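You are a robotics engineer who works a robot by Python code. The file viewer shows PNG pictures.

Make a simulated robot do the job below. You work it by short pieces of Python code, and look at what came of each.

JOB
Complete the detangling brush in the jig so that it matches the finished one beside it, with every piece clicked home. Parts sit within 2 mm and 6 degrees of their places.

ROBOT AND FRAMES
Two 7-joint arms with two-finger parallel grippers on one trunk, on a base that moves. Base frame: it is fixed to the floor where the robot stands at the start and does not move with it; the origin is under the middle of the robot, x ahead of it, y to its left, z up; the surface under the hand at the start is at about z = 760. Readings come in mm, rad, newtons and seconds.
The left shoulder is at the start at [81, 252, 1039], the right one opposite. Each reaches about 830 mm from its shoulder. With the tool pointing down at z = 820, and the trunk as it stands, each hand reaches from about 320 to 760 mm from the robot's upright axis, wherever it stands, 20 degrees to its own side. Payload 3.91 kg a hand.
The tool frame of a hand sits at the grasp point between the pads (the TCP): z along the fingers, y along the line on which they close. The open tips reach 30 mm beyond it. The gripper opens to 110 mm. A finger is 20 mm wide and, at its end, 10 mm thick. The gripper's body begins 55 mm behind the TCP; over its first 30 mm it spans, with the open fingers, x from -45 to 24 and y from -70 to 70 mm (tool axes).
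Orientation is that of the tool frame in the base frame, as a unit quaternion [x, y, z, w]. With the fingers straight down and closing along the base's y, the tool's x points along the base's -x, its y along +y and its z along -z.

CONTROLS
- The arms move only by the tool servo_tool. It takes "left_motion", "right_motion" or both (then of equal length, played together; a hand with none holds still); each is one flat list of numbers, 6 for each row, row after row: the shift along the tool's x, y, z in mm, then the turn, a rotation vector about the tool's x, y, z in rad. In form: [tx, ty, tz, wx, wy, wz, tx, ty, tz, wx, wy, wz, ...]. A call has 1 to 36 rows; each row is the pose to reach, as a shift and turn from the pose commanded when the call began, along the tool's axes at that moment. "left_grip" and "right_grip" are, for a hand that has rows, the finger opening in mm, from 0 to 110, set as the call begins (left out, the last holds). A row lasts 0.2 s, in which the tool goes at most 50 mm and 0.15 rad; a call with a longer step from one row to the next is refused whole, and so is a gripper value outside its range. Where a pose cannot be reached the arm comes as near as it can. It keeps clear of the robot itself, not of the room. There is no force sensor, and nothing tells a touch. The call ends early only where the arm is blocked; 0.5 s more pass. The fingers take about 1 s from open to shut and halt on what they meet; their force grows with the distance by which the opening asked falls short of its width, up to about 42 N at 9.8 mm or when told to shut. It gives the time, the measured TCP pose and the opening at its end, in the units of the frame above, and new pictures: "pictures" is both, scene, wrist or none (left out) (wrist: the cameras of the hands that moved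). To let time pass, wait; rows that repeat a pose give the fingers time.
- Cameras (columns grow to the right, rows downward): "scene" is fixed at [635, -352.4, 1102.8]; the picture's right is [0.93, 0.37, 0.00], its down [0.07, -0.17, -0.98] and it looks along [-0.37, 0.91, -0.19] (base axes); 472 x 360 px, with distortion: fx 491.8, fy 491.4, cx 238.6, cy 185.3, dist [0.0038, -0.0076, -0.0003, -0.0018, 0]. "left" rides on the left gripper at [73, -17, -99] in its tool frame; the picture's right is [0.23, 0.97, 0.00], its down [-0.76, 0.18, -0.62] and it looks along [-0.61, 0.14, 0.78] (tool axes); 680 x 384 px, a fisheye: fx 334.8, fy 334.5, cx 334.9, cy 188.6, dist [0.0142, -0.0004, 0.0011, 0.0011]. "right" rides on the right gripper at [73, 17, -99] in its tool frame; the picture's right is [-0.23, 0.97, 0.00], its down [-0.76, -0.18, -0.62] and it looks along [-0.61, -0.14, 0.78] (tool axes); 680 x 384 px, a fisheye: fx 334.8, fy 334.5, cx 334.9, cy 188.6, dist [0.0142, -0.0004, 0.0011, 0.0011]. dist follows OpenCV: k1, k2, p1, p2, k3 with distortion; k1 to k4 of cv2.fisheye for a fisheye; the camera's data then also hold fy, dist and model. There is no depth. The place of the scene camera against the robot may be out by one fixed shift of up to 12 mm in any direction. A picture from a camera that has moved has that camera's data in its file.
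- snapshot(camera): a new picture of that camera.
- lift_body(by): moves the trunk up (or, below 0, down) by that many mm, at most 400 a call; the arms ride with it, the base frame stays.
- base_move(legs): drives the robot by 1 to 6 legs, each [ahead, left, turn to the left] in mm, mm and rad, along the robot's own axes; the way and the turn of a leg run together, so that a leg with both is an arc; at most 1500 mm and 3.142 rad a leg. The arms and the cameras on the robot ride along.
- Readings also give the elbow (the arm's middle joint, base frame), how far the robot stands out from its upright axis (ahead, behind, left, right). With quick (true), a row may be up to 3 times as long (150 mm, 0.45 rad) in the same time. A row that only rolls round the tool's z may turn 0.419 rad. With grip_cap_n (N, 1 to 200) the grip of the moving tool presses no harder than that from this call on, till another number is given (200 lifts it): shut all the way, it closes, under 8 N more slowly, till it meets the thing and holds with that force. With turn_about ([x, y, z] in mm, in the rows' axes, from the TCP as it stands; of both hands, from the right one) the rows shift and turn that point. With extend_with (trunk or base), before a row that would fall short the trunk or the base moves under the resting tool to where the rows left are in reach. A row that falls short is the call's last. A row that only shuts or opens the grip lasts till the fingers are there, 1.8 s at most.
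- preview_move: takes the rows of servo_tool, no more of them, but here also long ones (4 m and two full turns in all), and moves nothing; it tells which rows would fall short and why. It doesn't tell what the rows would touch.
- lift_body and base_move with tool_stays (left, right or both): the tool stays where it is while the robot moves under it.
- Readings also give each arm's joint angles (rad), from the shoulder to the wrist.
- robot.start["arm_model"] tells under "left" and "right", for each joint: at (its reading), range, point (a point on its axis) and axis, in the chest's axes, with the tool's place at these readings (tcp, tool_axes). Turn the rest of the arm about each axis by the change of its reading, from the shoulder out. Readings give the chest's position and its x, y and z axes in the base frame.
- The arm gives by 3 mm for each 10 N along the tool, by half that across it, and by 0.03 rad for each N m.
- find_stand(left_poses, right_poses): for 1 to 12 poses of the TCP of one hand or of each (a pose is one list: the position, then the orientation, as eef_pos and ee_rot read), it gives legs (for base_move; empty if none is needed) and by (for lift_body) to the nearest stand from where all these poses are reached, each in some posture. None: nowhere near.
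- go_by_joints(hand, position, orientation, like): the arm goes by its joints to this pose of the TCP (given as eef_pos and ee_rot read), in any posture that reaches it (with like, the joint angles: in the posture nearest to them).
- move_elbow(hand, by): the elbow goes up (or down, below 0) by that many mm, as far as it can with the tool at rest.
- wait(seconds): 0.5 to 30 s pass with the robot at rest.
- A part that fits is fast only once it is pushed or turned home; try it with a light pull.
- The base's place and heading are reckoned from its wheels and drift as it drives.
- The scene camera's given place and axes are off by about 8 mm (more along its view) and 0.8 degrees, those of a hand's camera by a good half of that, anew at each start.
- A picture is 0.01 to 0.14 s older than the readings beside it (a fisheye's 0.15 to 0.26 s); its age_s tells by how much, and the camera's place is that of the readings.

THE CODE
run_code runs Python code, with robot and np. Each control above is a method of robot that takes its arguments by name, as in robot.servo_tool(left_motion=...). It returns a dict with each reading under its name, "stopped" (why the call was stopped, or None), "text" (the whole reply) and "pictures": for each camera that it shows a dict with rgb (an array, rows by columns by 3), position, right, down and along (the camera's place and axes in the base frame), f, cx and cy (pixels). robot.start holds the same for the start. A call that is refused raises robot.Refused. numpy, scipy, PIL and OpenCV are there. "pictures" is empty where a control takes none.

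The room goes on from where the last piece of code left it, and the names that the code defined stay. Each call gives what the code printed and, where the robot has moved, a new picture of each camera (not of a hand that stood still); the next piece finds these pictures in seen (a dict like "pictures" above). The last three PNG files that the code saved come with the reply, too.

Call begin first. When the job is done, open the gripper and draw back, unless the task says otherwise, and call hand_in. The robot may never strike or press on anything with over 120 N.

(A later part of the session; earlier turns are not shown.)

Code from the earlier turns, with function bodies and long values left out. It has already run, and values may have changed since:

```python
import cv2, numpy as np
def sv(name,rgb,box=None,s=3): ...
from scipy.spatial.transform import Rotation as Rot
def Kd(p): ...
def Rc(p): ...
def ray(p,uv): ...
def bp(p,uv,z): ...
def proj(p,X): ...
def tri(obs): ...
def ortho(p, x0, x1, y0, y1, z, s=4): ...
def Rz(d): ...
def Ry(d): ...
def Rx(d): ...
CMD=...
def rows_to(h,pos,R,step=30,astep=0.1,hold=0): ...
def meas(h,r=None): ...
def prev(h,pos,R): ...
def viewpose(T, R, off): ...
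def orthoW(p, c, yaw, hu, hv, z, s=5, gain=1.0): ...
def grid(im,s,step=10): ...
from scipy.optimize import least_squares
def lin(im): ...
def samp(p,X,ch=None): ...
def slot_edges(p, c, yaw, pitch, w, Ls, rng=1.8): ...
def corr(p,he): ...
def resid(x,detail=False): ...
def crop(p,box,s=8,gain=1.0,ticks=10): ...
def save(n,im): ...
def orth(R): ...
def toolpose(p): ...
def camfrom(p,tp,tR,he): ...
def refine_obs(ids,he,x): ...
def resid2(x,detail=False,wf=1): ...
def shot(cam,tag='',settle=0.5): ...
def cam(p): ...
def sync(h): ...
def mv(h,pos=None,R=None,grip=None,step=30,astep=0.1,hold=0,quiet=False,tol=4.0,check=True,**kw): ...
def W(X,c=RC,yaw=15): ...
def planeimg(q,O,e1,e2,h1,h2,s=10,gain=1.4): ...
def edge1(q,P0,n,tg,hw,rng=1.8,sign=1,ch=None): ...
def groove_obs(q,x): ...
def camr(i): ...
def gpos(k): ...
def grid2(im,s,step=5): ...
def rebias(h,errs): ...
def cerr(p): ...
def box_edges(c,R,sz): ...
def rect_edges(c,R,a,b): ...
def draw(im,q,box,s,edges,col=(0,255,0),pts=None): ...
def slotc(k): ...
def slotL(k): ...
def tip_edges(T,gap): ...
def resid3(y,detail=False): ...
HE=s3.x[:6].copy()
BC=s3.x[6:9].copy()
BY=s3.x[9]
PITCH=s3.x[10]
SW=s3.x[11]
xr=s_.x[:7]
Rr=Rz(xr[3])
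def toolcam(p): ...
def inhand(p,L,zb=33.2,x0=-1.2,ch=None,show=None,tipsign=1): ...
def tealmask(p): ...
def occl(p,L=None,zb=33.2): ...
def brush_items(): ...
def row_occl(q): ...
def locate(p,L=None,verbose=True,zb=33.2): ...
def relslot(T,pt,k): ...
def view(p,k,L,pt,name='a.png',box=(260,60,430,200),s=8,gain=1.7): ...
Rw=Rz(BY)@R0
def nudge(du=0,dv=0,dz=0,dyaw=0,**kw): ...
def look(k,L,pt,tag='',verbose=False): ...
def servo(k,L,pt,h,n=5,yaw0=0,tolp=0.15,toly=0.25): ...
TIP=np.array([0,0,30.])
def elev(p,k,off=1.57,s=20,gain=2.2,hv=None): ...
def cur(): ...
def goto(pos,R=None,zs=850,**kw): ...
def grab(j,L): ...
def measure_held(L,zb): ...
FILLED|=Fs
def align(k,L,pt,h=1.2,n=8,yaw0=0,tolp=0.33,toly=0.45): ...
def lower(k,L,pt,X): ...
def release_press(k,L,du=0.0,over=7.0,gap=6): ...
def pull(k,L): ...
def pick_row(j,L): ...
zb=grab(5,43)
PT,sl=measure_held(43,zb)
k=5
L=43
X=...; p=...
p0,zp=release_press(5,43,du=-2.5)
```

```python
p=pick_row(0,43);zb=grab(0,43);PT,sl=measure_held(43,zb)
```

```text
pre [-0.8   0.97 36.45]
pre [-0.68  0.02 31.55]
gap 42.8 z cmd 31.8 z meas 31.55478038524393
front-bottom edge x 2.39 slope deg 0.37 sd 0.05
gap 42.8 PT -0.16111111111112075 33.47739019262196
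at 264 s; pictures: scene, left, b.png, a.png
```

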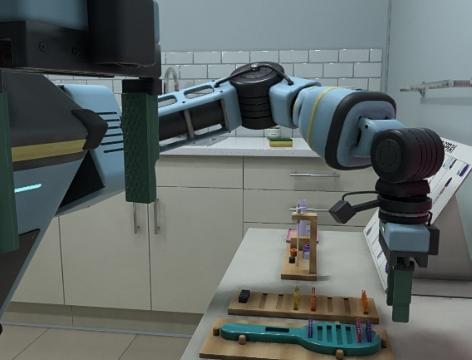

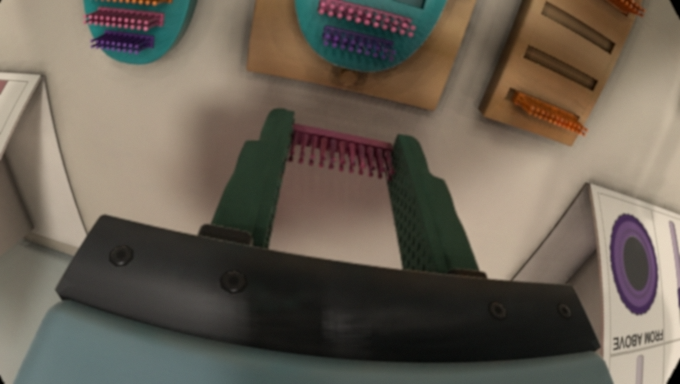

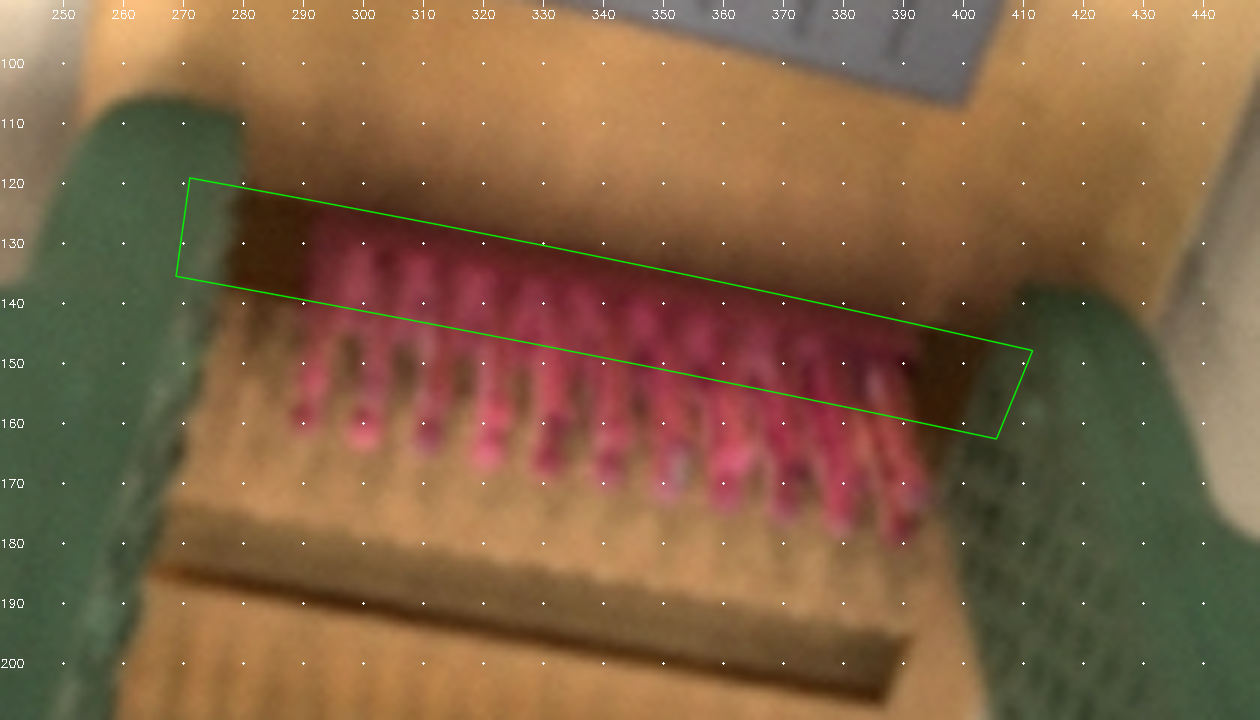

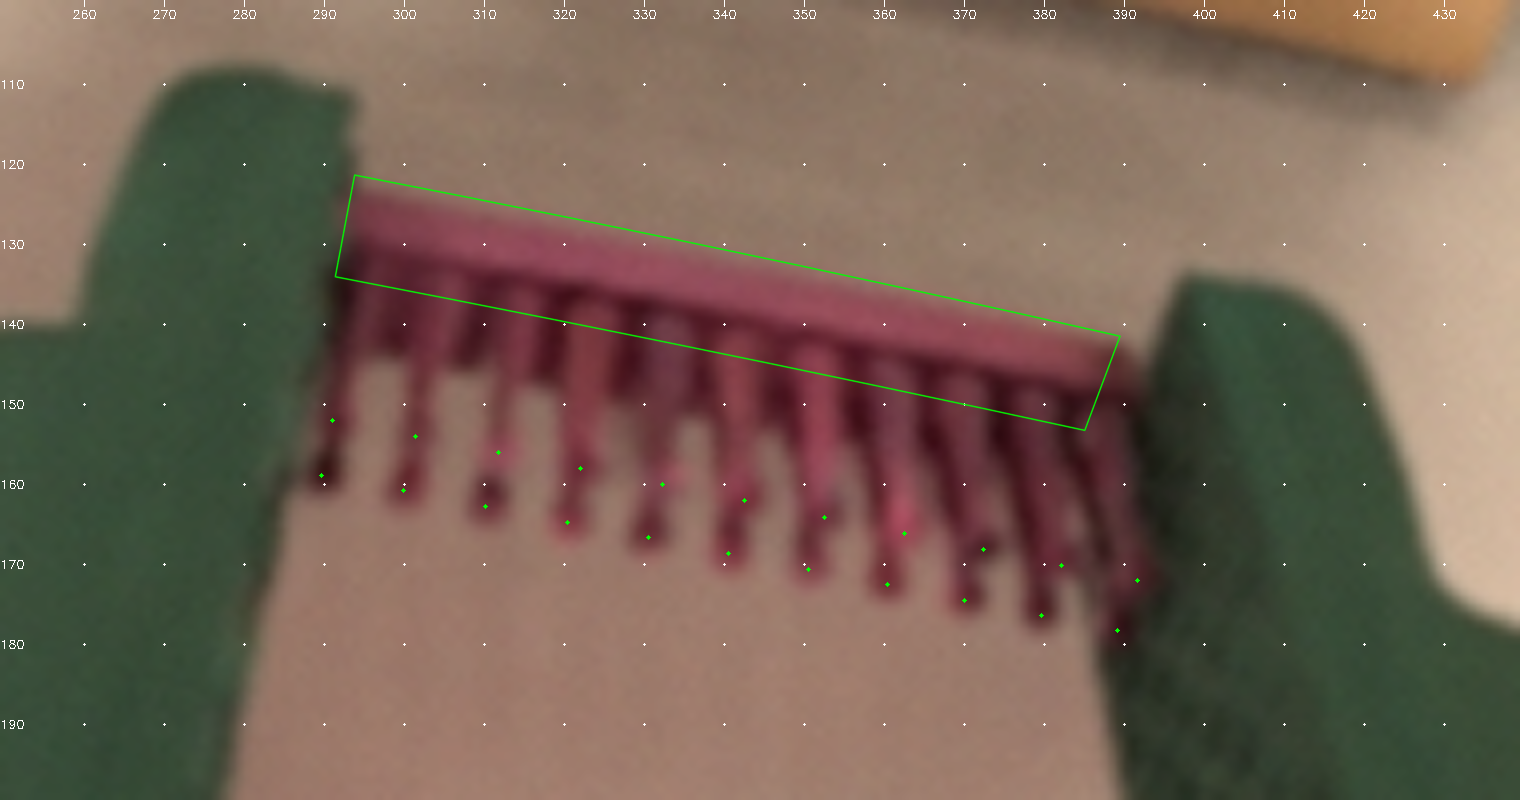

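```python
k=1;L=43
goto(slotc(k)-Rw@PT+[0,0,4],Rw)
p,X,w=align(k,L,PT,yaw0=-sl,tolp=0.42)
if max(abs(X[0]),abs(X[1]))<0.55:
    p,X,ok=lower(k,L,PT,X)
view(p,k,L,PT,box=(260,20,420,230),s=6,gain=2.2)
```

```text
seen [-1.07  0.31  5.68] ang [-0.14  0.27 -0.32] | cmd [0. 0. 4.] 0.00 gap 42.8 n 22
  seen [-1.24  0.37 -0.03] ang [-0.14  0.23 -0.41] | cmd [ 0.75 -0.22 -0.48] 0.00 gap 42.8 n 26
  seen [ 0.14 -0.47  1.16] ang [-0.18  0.26 -0.43] | cmd [ 1.61 -0.48  0.76] 0.00 gap 42.8 n 26
  seen [ 0.11 -0.45  1.11] ang [-0.19  0.27 -0.42] | cmd [ 1.61 -0.15  0.76] 0.00 gap 42.8 n 26
  seen [-0.07  0.6   1.13] ang [-0.14  0.24 -0.4 ] | cmd [1.61 0.17 0.76] 0.00 gap 42.8 n 26
  seen [-0.07  0.56  1.13] ang [-0.15  0.24 -0.41] | cmd [ 1.61 -0.25  0.76] 0.00 gap 42.8 n 26
  seen [ 0.15 -0.42  1.01] ang [-0.15  0.23 -0.4 ] | cmd [ 1.61 -0.65  0.76] 0.00 gap 42.8 n 26
  seen [ 0.07 -0.39  0.02] ang [-0.2   0.28 -0.4 ] | cmd [ 1.61 -0.65 -0.74] 0.00 gap 42.8 n 26
  seen [ 0.16 -0.43 -1.51] ang [-0.18  0.25 -0.4 ] | cmd [ 1.61 -0.65 -2.24] 0.00 gap 42.8 n 26
  seen [ 0.1  -0.4  -2.51] ang [-0.14  0.28 -0.38] | cmd [ 1.61 -0.65 -3.53] 0.00 gap 42.8 n 26
at 275 s; pictures: scene, left, a.png
```

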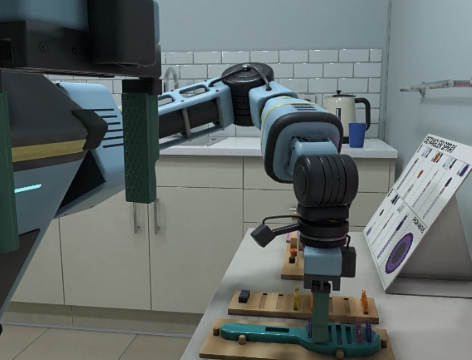

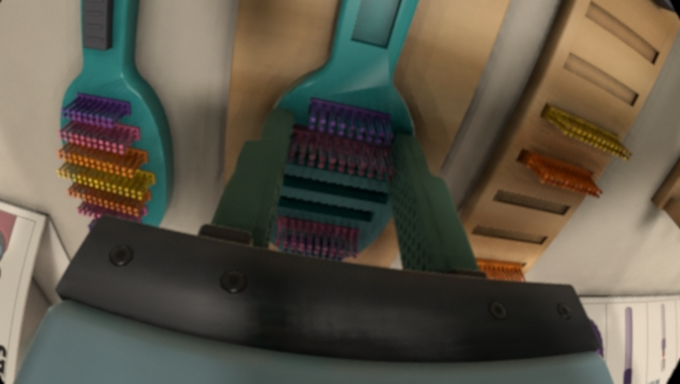

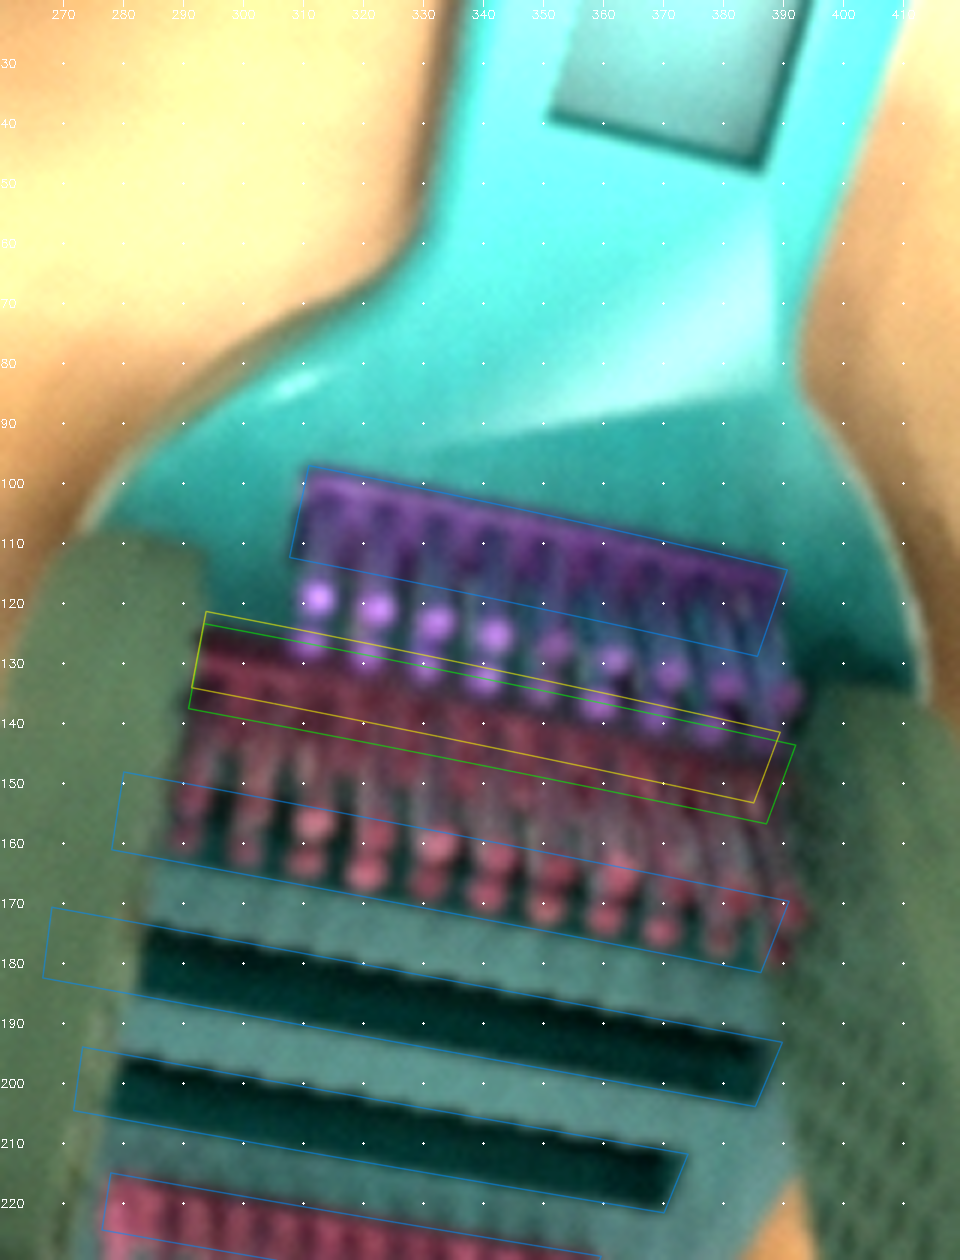

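```python
mv('left',grip=L+9,hold=3,quiet=True)
p0,X,w=look(k,L,PT)
view(p0,k,L,None,box=(260,80,420,200),s=8,gain=2.2)
```

```text
seen [ 0.08 -0.42 -2.51] ang [-0.14  0.28 -0.44] | cmd [ 1.61 -0.65 -3.53] 0.00 gap 52.0 n 29
at 277 s; pictures: scene, left, a.png
```

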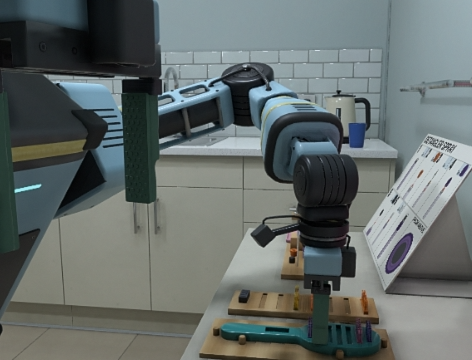

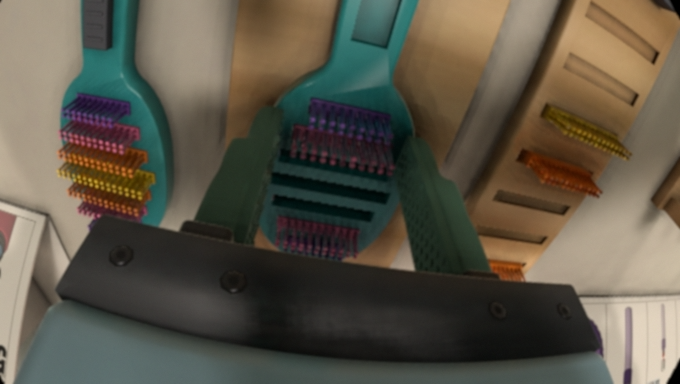

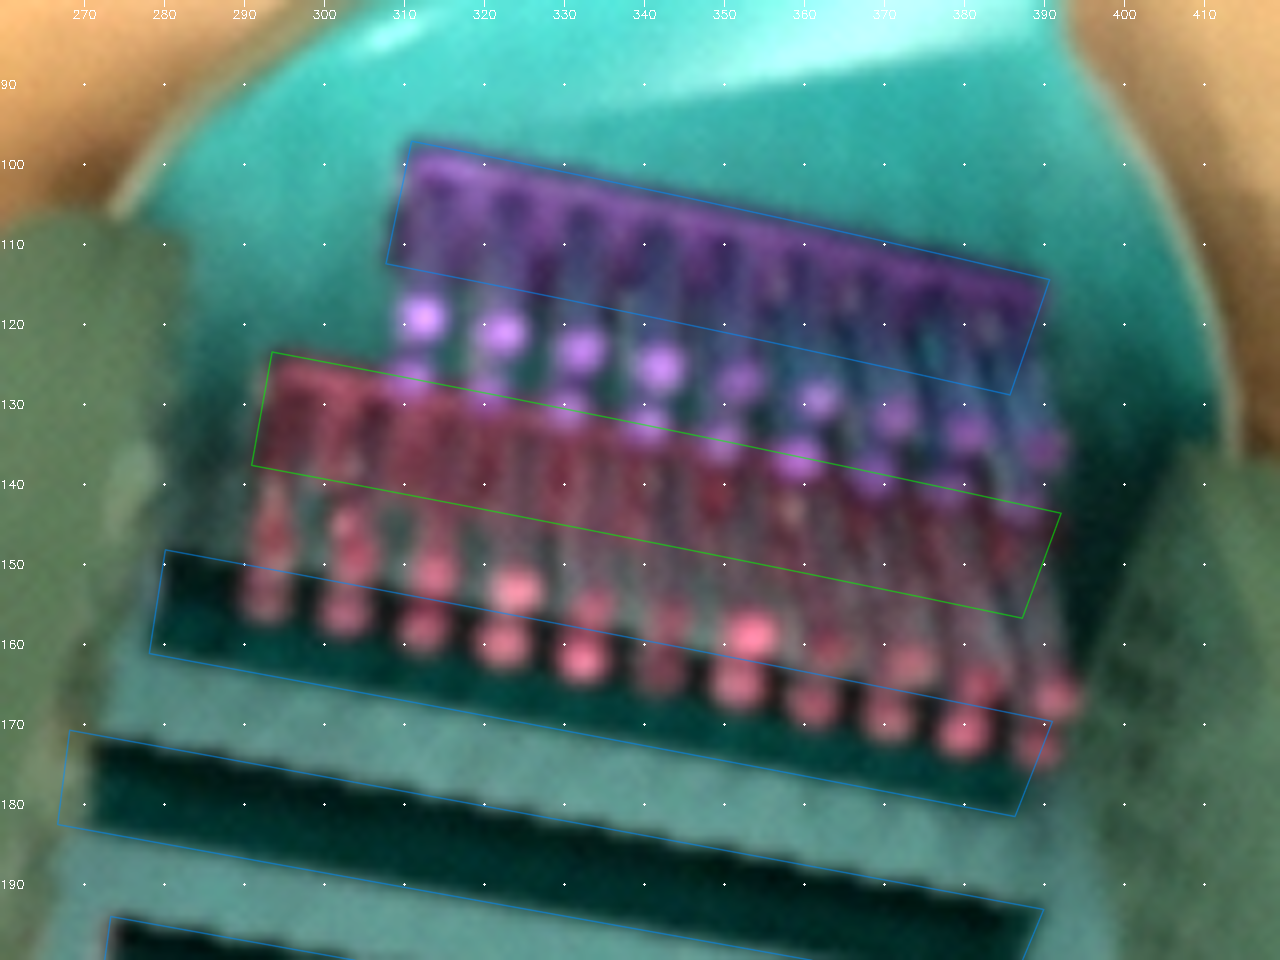

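```python
_locate=locate
def locate(p,L=None,verbose=True,zb=33.2):
    try: return _locate(p,L,verbose,zb)
    except Exception as ex:
        print('  (no landmarks, using readings)');p['TL']=p['T'];p['ob']=[];return p['T']
def press(k,L,du=0.0,over=7.0,gap=6):
    FILLED.add(k)
    z=relslot(CMD['left'],TIP,k)[0][2]
    nudge(0,0,21-z,step=8)
    p,X,w=look(k,None,TIP)
    nudge(du-X[0],-X[1],-2)
    p,X,w=look(k,None,TIP)
    mv('left',grip=gap,hold=2,quiet=True,grip_cap_n=25)
    z=19
    for tgt in (16.2-1.5,16.2-4,16.2-over):
        nudge(0,0,tgt-z,tol=12,step=1);z=tgt;p,X,w=look(k,None,TIP)
    nudge(0,0,23-z,step=3,tol=6)
press(1,43,du=2.5)
pull(1,43)
```

```text
seen [ 0.48 -0.33 21.46] ang [-0.14  0.26 -0.42] | cmd [ 1.45 -0.45 21.  ] 0.00 gap 52.0 n 43
  seen [ 2.17  0.98 19.22] ang [-0.15  0.27 -0.38] | cmd [ 3.47 -0.12 19.  ] 0.00 gap 52.0 n 43
  seen [ 2.27  0.49 16.26] ang [-0.08  0.19 -0.59] | cmd [ 3.47 -0.12 14.7 ] 0.00 gap 6.9 n 9
  seen [ 2.33  0.44 16.19] ang [ 0.02  0.26 -0.6 ] | cmd [ 3.47 -0.12 12.2 ] 0.00 gap 6.9 n 9
  seen [ 2.22  0.43 16.39] ang [-0.   -0.08 -0.57] | cmd [ 3.47 -0.12  9.2 ] 0.00 gap 6.9 n 9
  seen [ 2.32  0.75 23.84] ang [-0.13  0.25 -0.48] | cmd [ 3.47 -0.12 23.  ] 0.00 gap 52.0 n 5
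  seen [-0.92 -0.08  1.24] ang [-0.12  0.25 -0.35] | cmd [ 1.15 -0.87  1.16] 0.00 gap 52.0 n 30
  seen [-0.85  0.04  1.38] ang [-0.11  0.24 -0.35] | cmd [ 1.15 -0.87  1.16] 0.00 gap 41.6 n 26
locate n 21 5 rms 0.13 d [-0.61  0.72 -0.64 -0.03  0.01  0.27]
  seen [-1.06 -0.07  1.81] ang [ 0.16  0.37 -0.21] | cmd [ 1.15 -0.87  4.16] 0.00 gap 41.6 n 26
  seen [-0.84 -1.02  1.62] ang [-0.08  0.28 -0.33] | cmd [ 1.15 -0.87  1.16] 0.00 gap 52.7 n 32
at 299 s; pictures: scene, left, b.png, c.png
```

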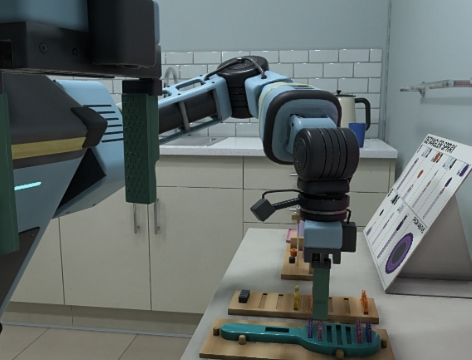

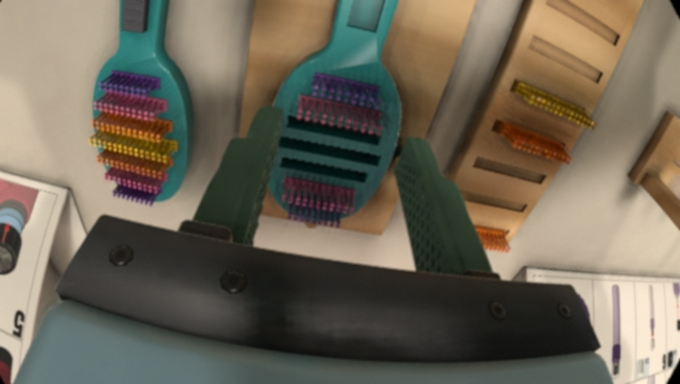

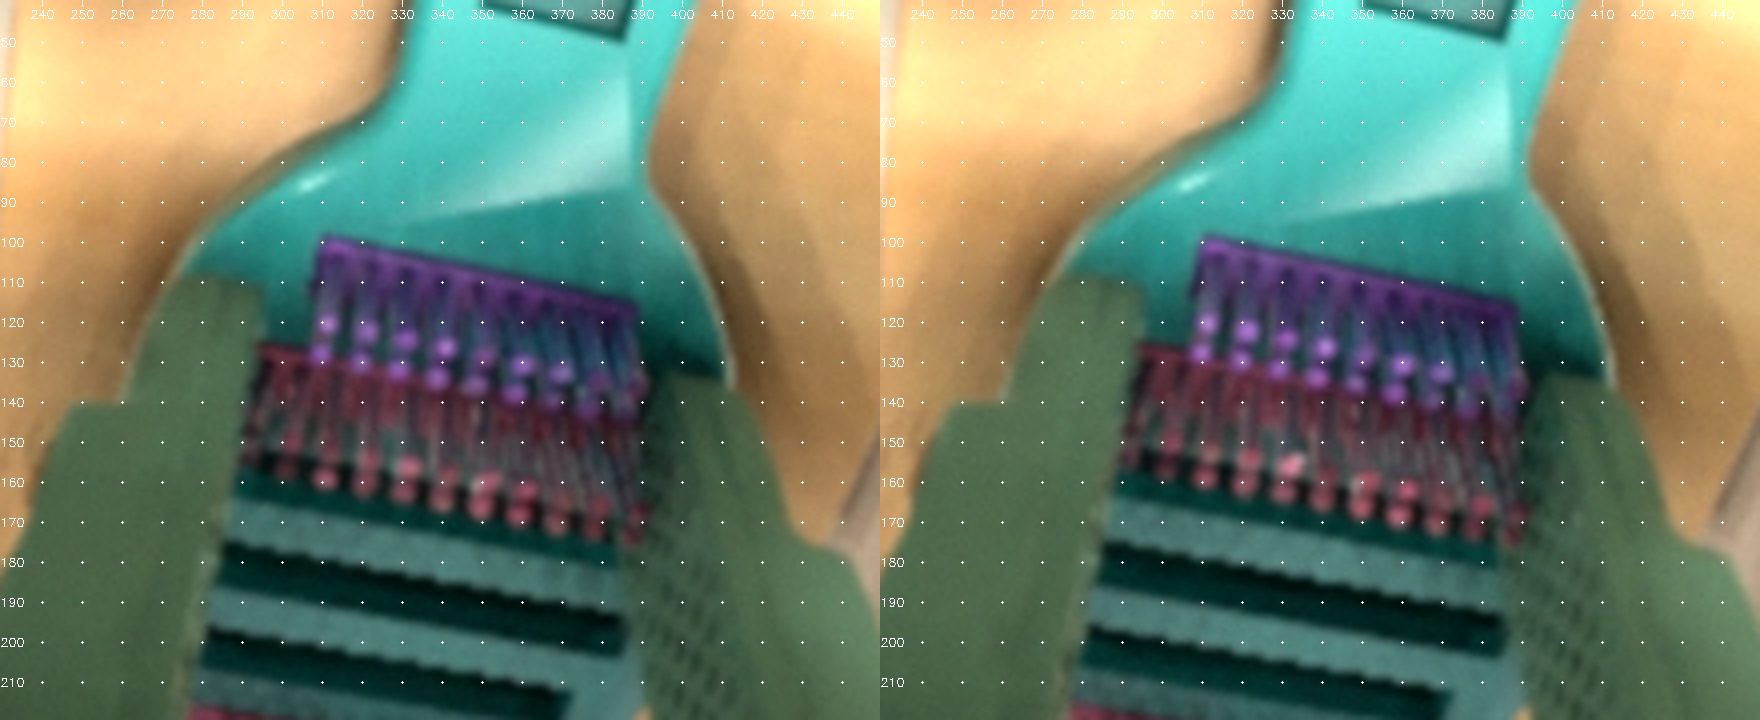

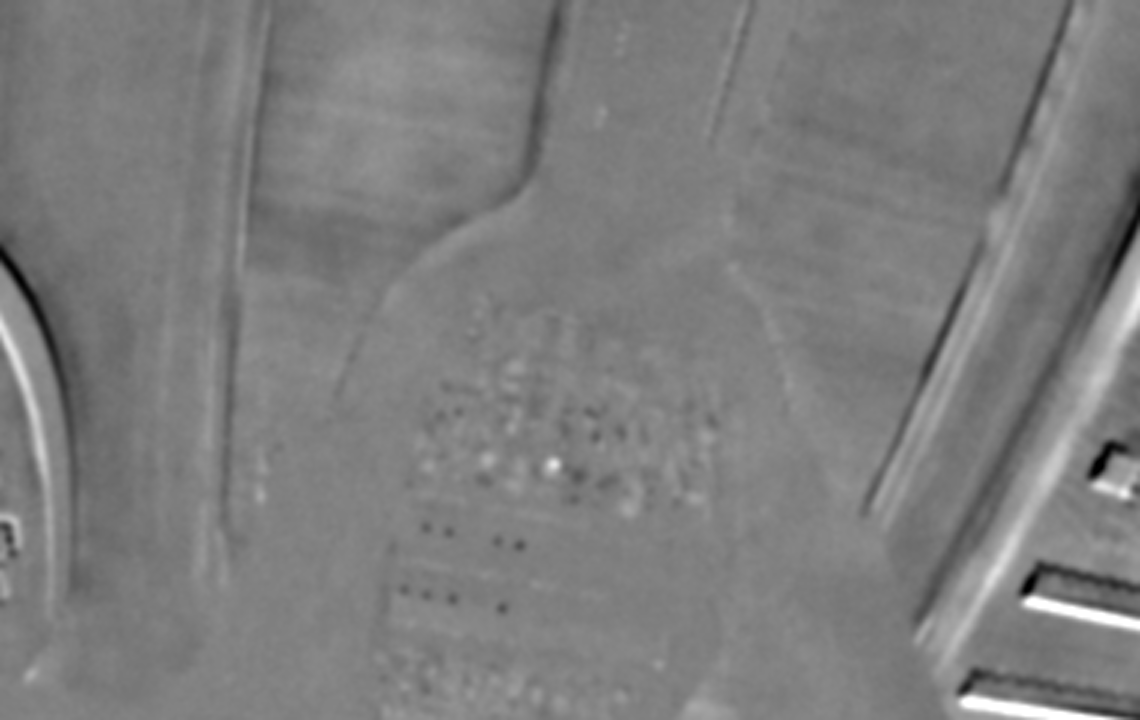

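```python
def chroma(p):
    if 'chr' not in p:
        f=cv2.GaussianBlur(p['rgb'].astype(np.float32),(0,0),0.6);p['chr']=(100*(f[:,:,1]-f[:,:,0])/(f[:,:,1]+f[:,:,0]+10)).astype(float)
    return p['chr']
# reference views with good landmarks
REF=[]
for du,dz in[(13,12),(26,12),(40,12),(26,20)]:
    tgt=slotc(1)+Rz(BY)@[du,0,30+dz+10]
    mv('left',tgt,Rw,grip=90,quiet=True);p=shot('left','ref');locate(p);REF.append(p)
def cand():
    it=[]
    for k in(0,1):
        L=slotL(k);u0=(k-3)*PITCH
        if k==0:
            for v in np.linspace(-L/2+4,L/2-4,5): it.append((np.array([u0-SW/2,v,0]),np.array([-1.,0,0]),1.8))
        for s in(-1,1): it.append((np.array([u0-1.8,s*L/2,0]),np.array([0,s*1.,0]),0.8))
    return it
EXTRA=[];Rb=Rz(BY)
for P,n,hw in cand():
    off=[]
    for p in REF:
        q=camfrom(p,*p['TL'],HE);uv=proj(q,BC+Rb@P)[0]
        if uv[1]<8: continue
        e=edge1(q,BC+Rb@P,Rb@n,Rb@np.array([-n[1],n[0],0]),hw,1.5,1,chroma(p))
        if e is not None: off.append(((e[0]-BC)@Rb-P)@n)
    print(P,n,np.array(off))
    if len(off)>=2 and np.std(off)<0.2: EXTRA.append((P+n*np.mean(off),n,hw))
def _locate(p,L=None,verbose=True,zb=33.2):
    tp,tR=p['T'];Rb=Rz(BY);d=np.zeros(6);oc=occl(p,L,zb)
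    def mk(d): return camfrom(p,tp+d[:3],Rot.from_rotvec(np.radians(d[3:])).as_matrix()@tR,HE)
    its=[(ax,s,P,hw,False) for ax,s,P,hw in brush_items()]+[(int(abs(n[1])),n.sum(),P,hw,True) for P,n,hw in EXTRA]
    for rng in(2.6,1.0):
        q=mk(d);ob=[];oc2=oc|row_occl(q)
        for ax,s,P,hw,ex in its:
            P0=BC+Rb@P;n=Rb[:,ax]*s;tg=Rb[:,1-ax]
            uv=proj(q,[P0+n*1.3+tg*hw,P0+n*1.3-tg*hw,P0-n*1.3+tg*hw,P0-n*1.3-tg*hw])
            if uv.min()<3 or uv[:,0].max()>676 or uv[:,1].max()>380: continue
            ij=np.round(uv).astype(int)
            if (oc if ex else oc2)[ij[:,1],ij[:,0]].any(): continue
            e=edge1(q,P0,n,tg,hw,rng,1,chroma(p) if ex else None)
            if e is None or e[1]<0.25: continue
            ob.append((proj(q,e[0])[0],ax,P))
        uv=np.array([o[0] for o in ob]);ax=np.array([o[1] for o in ob]);P=np.array([o[2] for o in ob])
        def f(d):
            q=mk(d);dd=ray(q,uv);o=q['position'];X=o+dd*((BC[2]+P[:,2]-o[2])/dd[:,2])[:,None]
            r=((X-BC)@Rb-P)[np.arange(len(ax)),ax]
            return np.r_[r/0.25,d/[1.5,1.5,.5,.07,.07,.25]]
        so=least_squares(f,d,loss='soft_l1');d=so.x
    r=so.fun[:-6]*0.25
    T=(tp+d[:3],Rot.from_rotvec(np.radians(d[3:])).as_matrix()@tR);p['TL']=T;p['ob']=uv
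    if verbose: print('locate n',(ax==0).sum(),(ax==1).sum(),'rms %.2f'%r.std(),'d',d)
    return T
p=pick_row(6,51);zb=grab(6,51);PT,sl=measure_held(51,zb)
```

```text
locate n 38 11 rms 0.08 d [-0.42  0.99  1.04  0.   -0.    0.05]
locate n 35 12 rms 0.08 d [-0.77  0.19  0.03 -0.    0.    0.1 ]
locate n 37 12 rms 0.09 d [-0.6   0.92  0.    0.   -0.    0.17]
locate n 35 12 rms 0.06 d [-0.96 -0.23  0.04 -0.    0.    0.19]
[-43.58 -12.84   0.  ] [-1.  0.  0.] [ 0.15 -0.05 -0.05]
[-43.58  -6.42   0.  ] [-1.  0.  0.] [ 0.1  -0.05 -0.1 ]
[-43.58   0.     0.  ] [-1.  0.  0.] [ 0.1  -0.1  -0.15 -0.05]
[-43.58   6.42   0.  ] [-1.  0.  0.] [ 0.1  -0.05 -0.15  0.  ]
[-43.58  12.84   0.  ] [-1.  0.  0.] [ 0.1  -0.05 -0.15 -0.05]
[-41.86 -16.84   0.  ] [ 0. -1.  0.] [ 0.2  -0.   -0.05]
[-41.86  16.84   0.  ] [0. 1. 0.] [0.35 0.2  0.   0.1 ]
[-28.51 -21.8    0.  ] [ 0. -1.  0.] [0.55 0.45 0.35 0.55]
[-28.51  21.8    0.  ] [0. 1. 0.] [0.55 0.75 0.65 0.65]
pre [-0.59 -1.09 36.8 ]
pre [ 1.72  1.04 31.24]
gap 50.7 z cmd 31.8 z meas 31.344465772088938
front-bottom edge x 1.21 slope deg 0.17 sd 0.06
gap 50.7 PT -1.3444444444444505 33.372232886044465
at 315 s; pictures: scene, left, b.png, a.png
```

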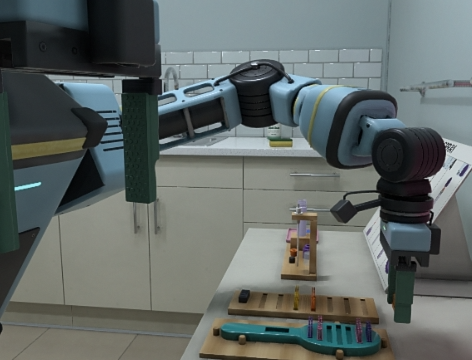

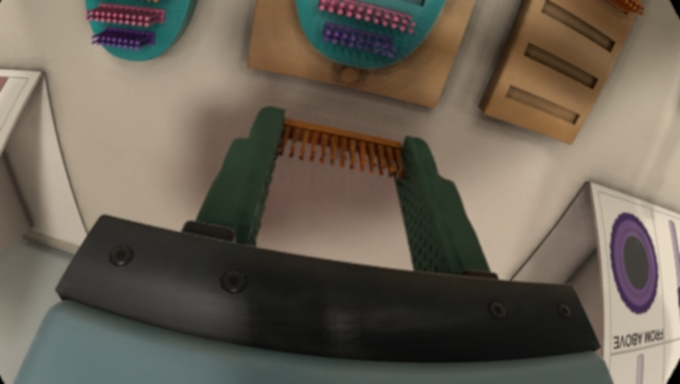

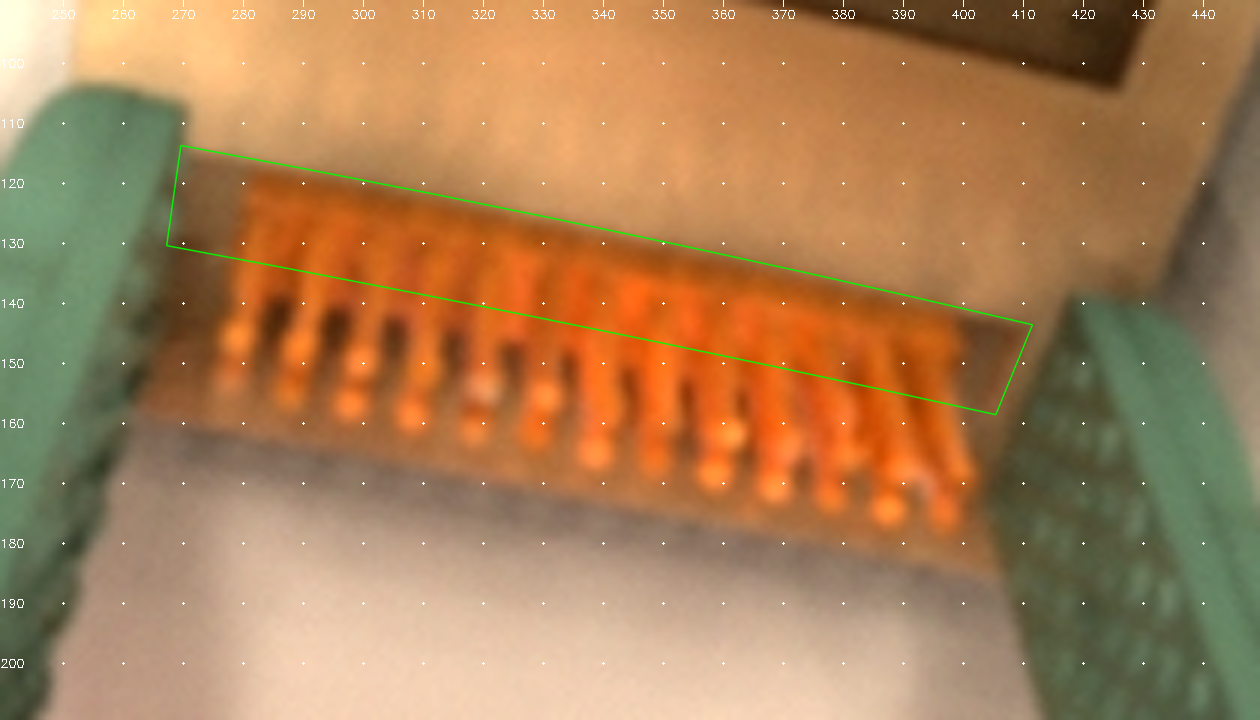

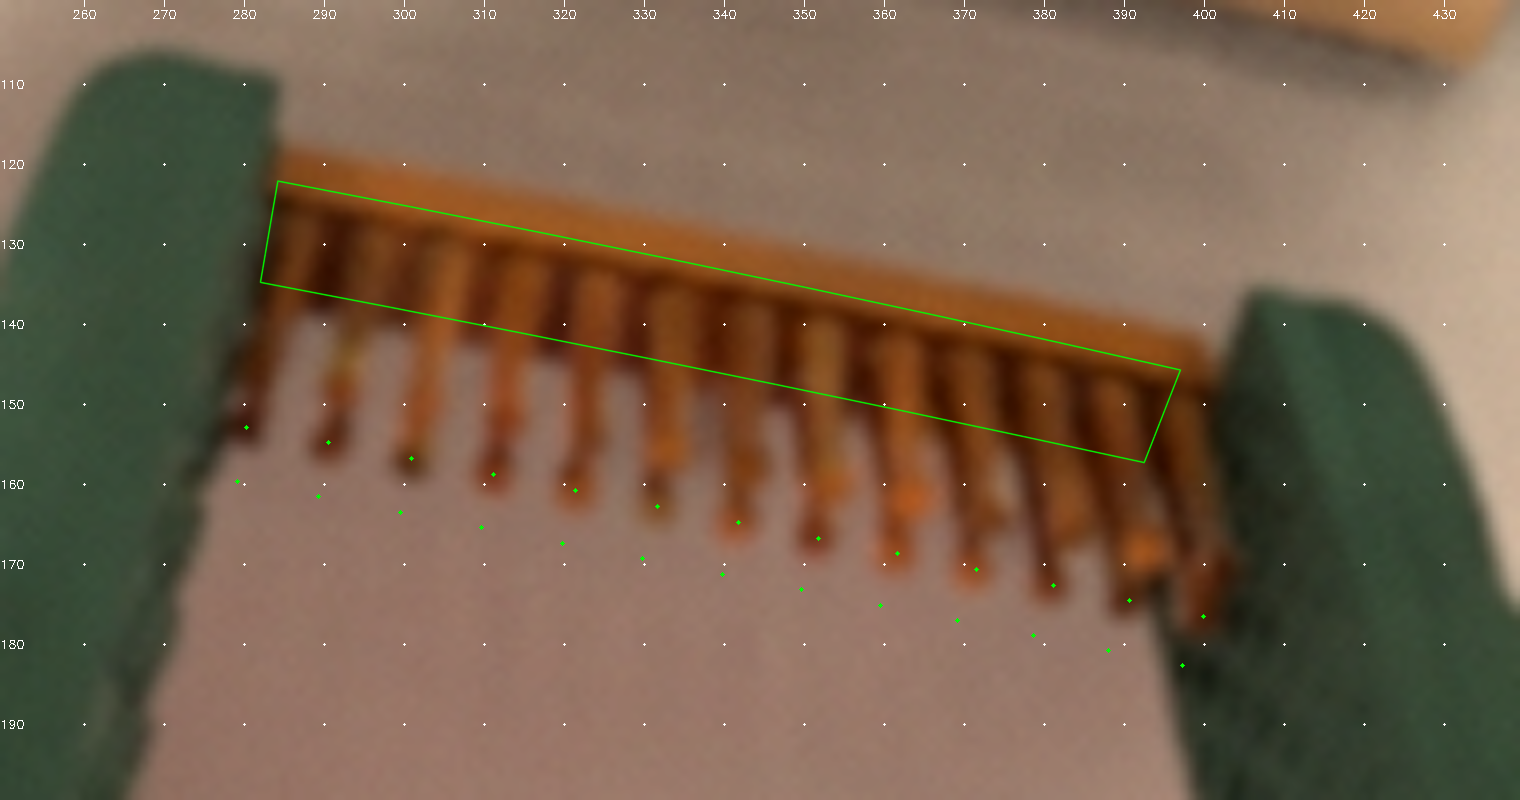

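```python
def measure_held(L,zb,move=True):
    if move: mv('left',[600,300,850],Rw,quiet=True)
    p=shot('left','held');q=toolcam(p)
    cf=inhand(p,L,zb,x0=0.0,ch=p['rgb'][:,:,2].astype(float))
    box=np.array((250,100,440,200));im=crop(p,box,8,1.5)
    n={33:9,43:11,51:13,59:15}[L];pit={33:3.72,43:3.98,51:3.97,59:3.97}[L]
    xc=cf[1]-2.55
    balls=[[xc+0.16+s*1.57,-0.26+(i-(n-1)/2)*pit,zb-22.1] for i in range(n) for s in(-1,1)]
    draw(im,q,box,8,rect_edges(np.array([xc,-0.2,zb]),np.eye(3),6.4,L),pts=balls);save('a.png',im)
    print('gap',p['gap'],'PT',xc,zb)
    return np.array([xc,-0.2,zb]),np.degrees(cf[0])
PT,sl=measure_held(51,zb,False)
```

```text
front-bottom edge x 4.05 slope deg 0.26 sd 0.04
gap 50.7 PT 1.4999999999999867 33.372232886044465
at 316 s; pictures: scene, a.png
```

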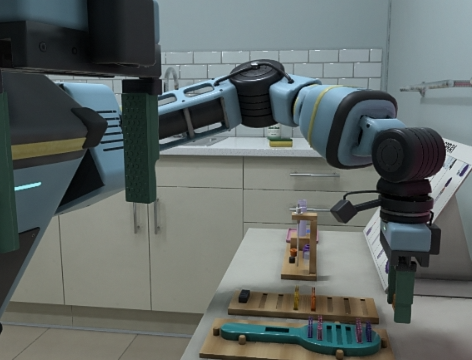

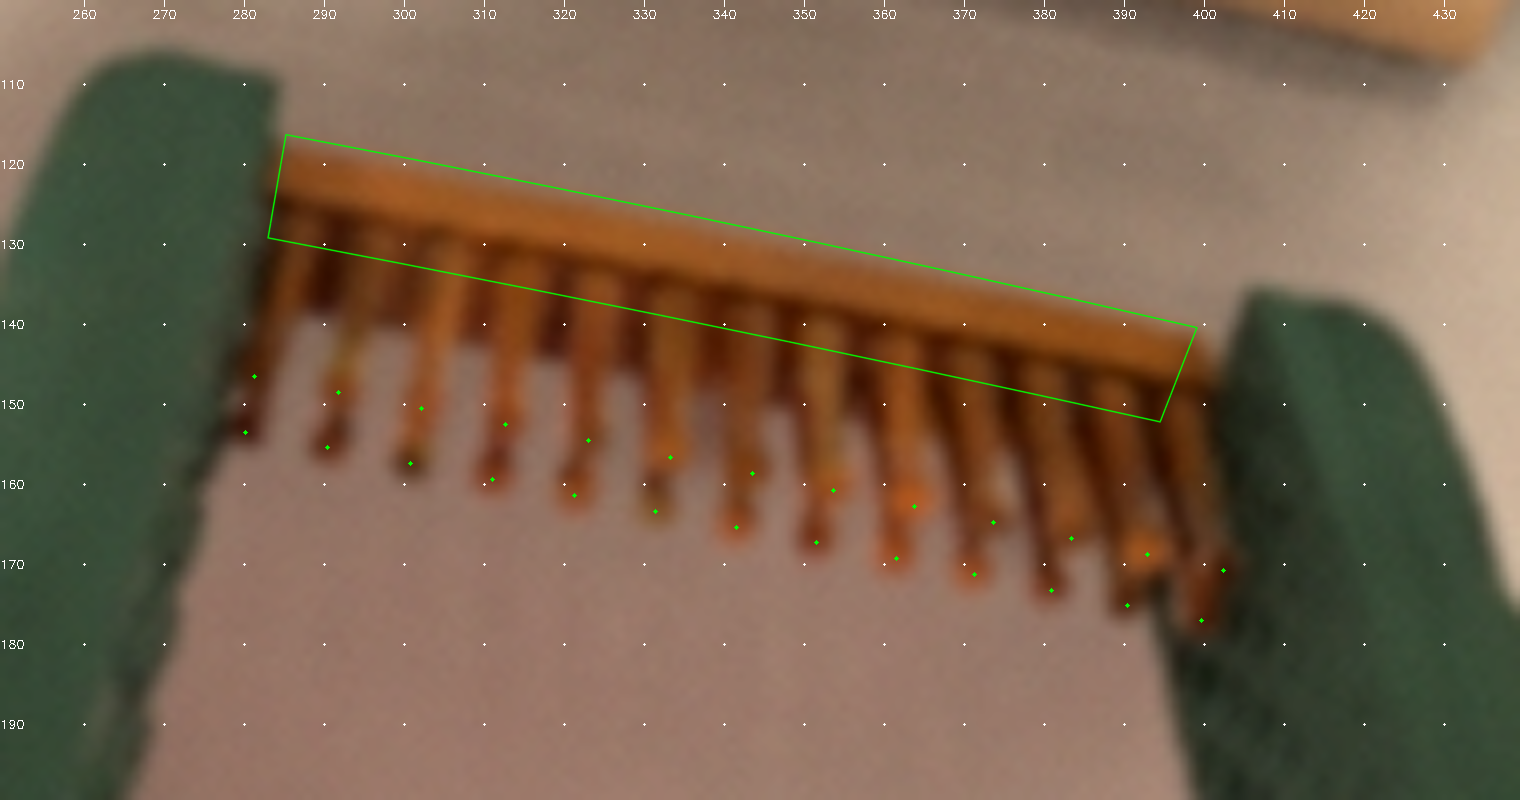

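```python
def align(k,L,pt,h=1.3,n=8,yaw0=0,tolp=0.4,toly=0.4):
    zc=lambda: relslot(CMD['left'],pt,k)[0][2]
    p,X,w=look(k,L,pt)
    for i in range(n):
        if max(abs(X[0]),abs(X[1]))<tolp and abs(w[2]-yaw0)<toly and abs(zc()-h)<0.3: break
        f=lambda e: 0 if abs(e)<tolp*0.6 else -0.7*e
        nudge(f(X[0]),f(X[1]),h-zc(),-0.7*(w[2]-yaw0) if abs(w[2]-yaw0)>toly*0.8 else 0)
        p,X,w=look(k,L,pt)
    X[2]=0.5*(X[2]+zc())
    return p,X,w
k=4;L=51
goto(slotc(k)-Rw@PT+[0,0,4]+Rb@[1,-0.4,0],Rw)
p,X,w=align(k,L,PT,yaw0=-sl)
if max(abs(X[0]),abs(X[1]))<0.55:
    p,X,ok=lower(k,L,PT,X)
view(p,k,L,PT,box=(250,0,450,210),s=6,gain=2.0)
```

```text
seen [0.07 0.37 3.69] ang [-0.16  0.32 -0.14] | cmd [ 1.  -0.4  4. ] 0.00 gap 50.7 n 41
  seen [-0.86 -0.8   1.96] ang [-0.19  0.31 -0.14] | cmd [ 1.   -0.66  1.3 ] 0.00 gap 50.7 n 35
  seen [-0.05  0.32  1.93] ang [-0.19  0.31 -0.17] | cmd [ 1.6 -0.1  1.3] 0.00 gap 50.7 n 34
  seen [ 0.06  0.36 -0.17] ang [-0.2   0.31 -0.17] | cmd [ 1.6 -0.1 -0.2] 0.00 gap 50.7 n 39
  seen [ 0.02  0.3  -1.56] ang [-0.2   0.26 -0.16] | cmd [ 1.6 -0.1 -1.7] 0.00 gap 50.7 n 35
  seen [ 0.09  0.27 -3.77] ang [-0.19  0.27 -0.13] | cmd [ 1.6 -0.1 -3.2] 0.00 gap 50.7 n 32
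at 323 s; pictures: scene, left, a.png
```

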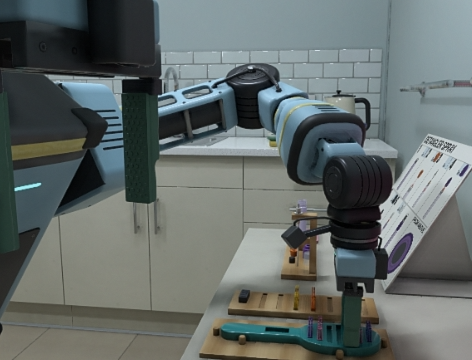

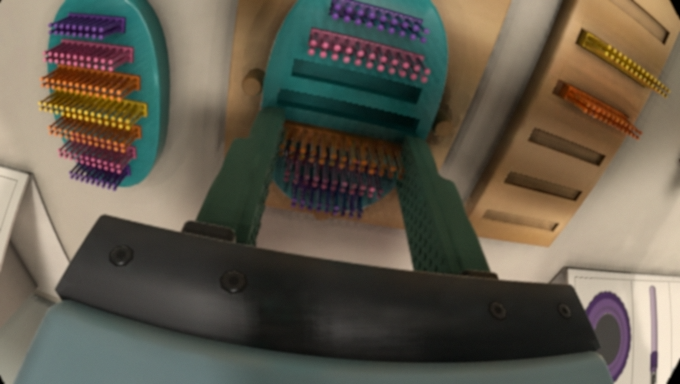

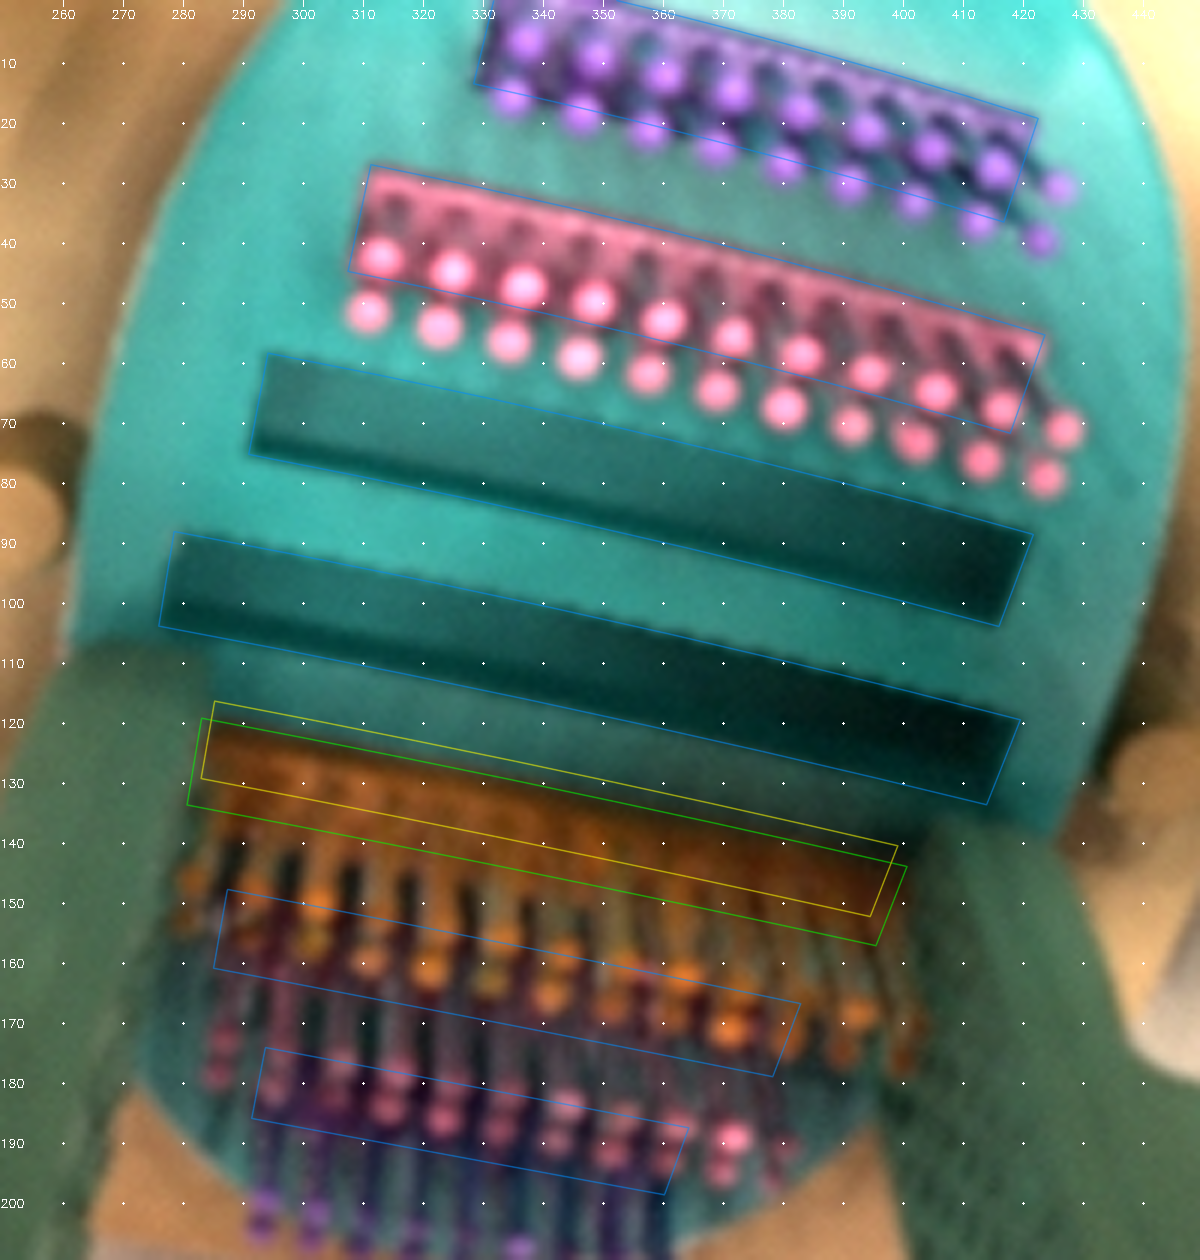

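```python
mv('left',grip=L+9,hold=3,quiet=True)
p0,X,w=look(k,L,PT)
view(p0,k,L,None,box=(260,80,420,200),s=7,gain=2.2)
press(4,51,du=-2.5)
pull(4,51)
```

```text
seen [ 0.09  0.28 -3.8 ] ang [-0.19  0.27 -0.14] | cmd [ 1.6 -0.1 -3.2] 0.00 gap 59.9 n 34
  seen [ 0.8   0.4  21.06] ang [-0.2   0.33 -0.17] | cmd [ 3.1  0.1 21. ] 0.00 gap 59.9 n 40
  seen [-2.02  0.03 19.16] ang [-0.23  0.26 -0.14] | cmd [-0.2 -0.3 19. ] 0.00 gap 59.9 n 38
  seen [-1.81 -0.14 16.41] ang [-0.22  0.15 -0.18] | cmd [-0.2 -0.3 14.7] 0.00 gap 5.7 n 37
  seen [-1.8  -0.12 16.34] ang [-0.19  0.05 -0.16] | cmd [-0.2 -0.3 12.2] 0.00 gap 5.7 n 37
  seen [-1.72 -0.16 16.23] ang [-0.24  0.03 -0.23] | cmd [-0.2 -0.3  9.2] 0.00 gap 5.7 n 37
  seen [-1.44  0.65 23.22] ang [-0.2   0.34 -0.11] | cmd [-0.2 -0.3 23. ] 0.00 gap 59.8 n 40
  seen [-0.62  0.01  2.05] ang [-0.21  0.38 -0.1 ] | cmd [ 1.24 -0.96  1.78] 0.00 gap 59.8 n 35
  seen [-0.56  0.09  2.12] ang [-0.2   0.38 -0.1 ] | cmd [ 1.24 -0.96  1.78] 0.00 gap 49.7 n 32
locate n 24 9 rms 0.14 d [-0.2   0.5  -1.48 -0.01  0.    0.14]
  seen [-0.7   0.1   2.57] ang [-0.24  0.27 -0.1 ] | cmd [ 1.24 -0.96  4.78] 0.00 gap 49.7 n 33
  seen [-0.24  0.    1.88] ang [-0.19  0.47 -0.07] | cmd [ 1.24 -0.96  1.78] 0.00 gap 60.7 n 34
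at 347 s; pictures: scene, left, a.png, b.png, c.png
```

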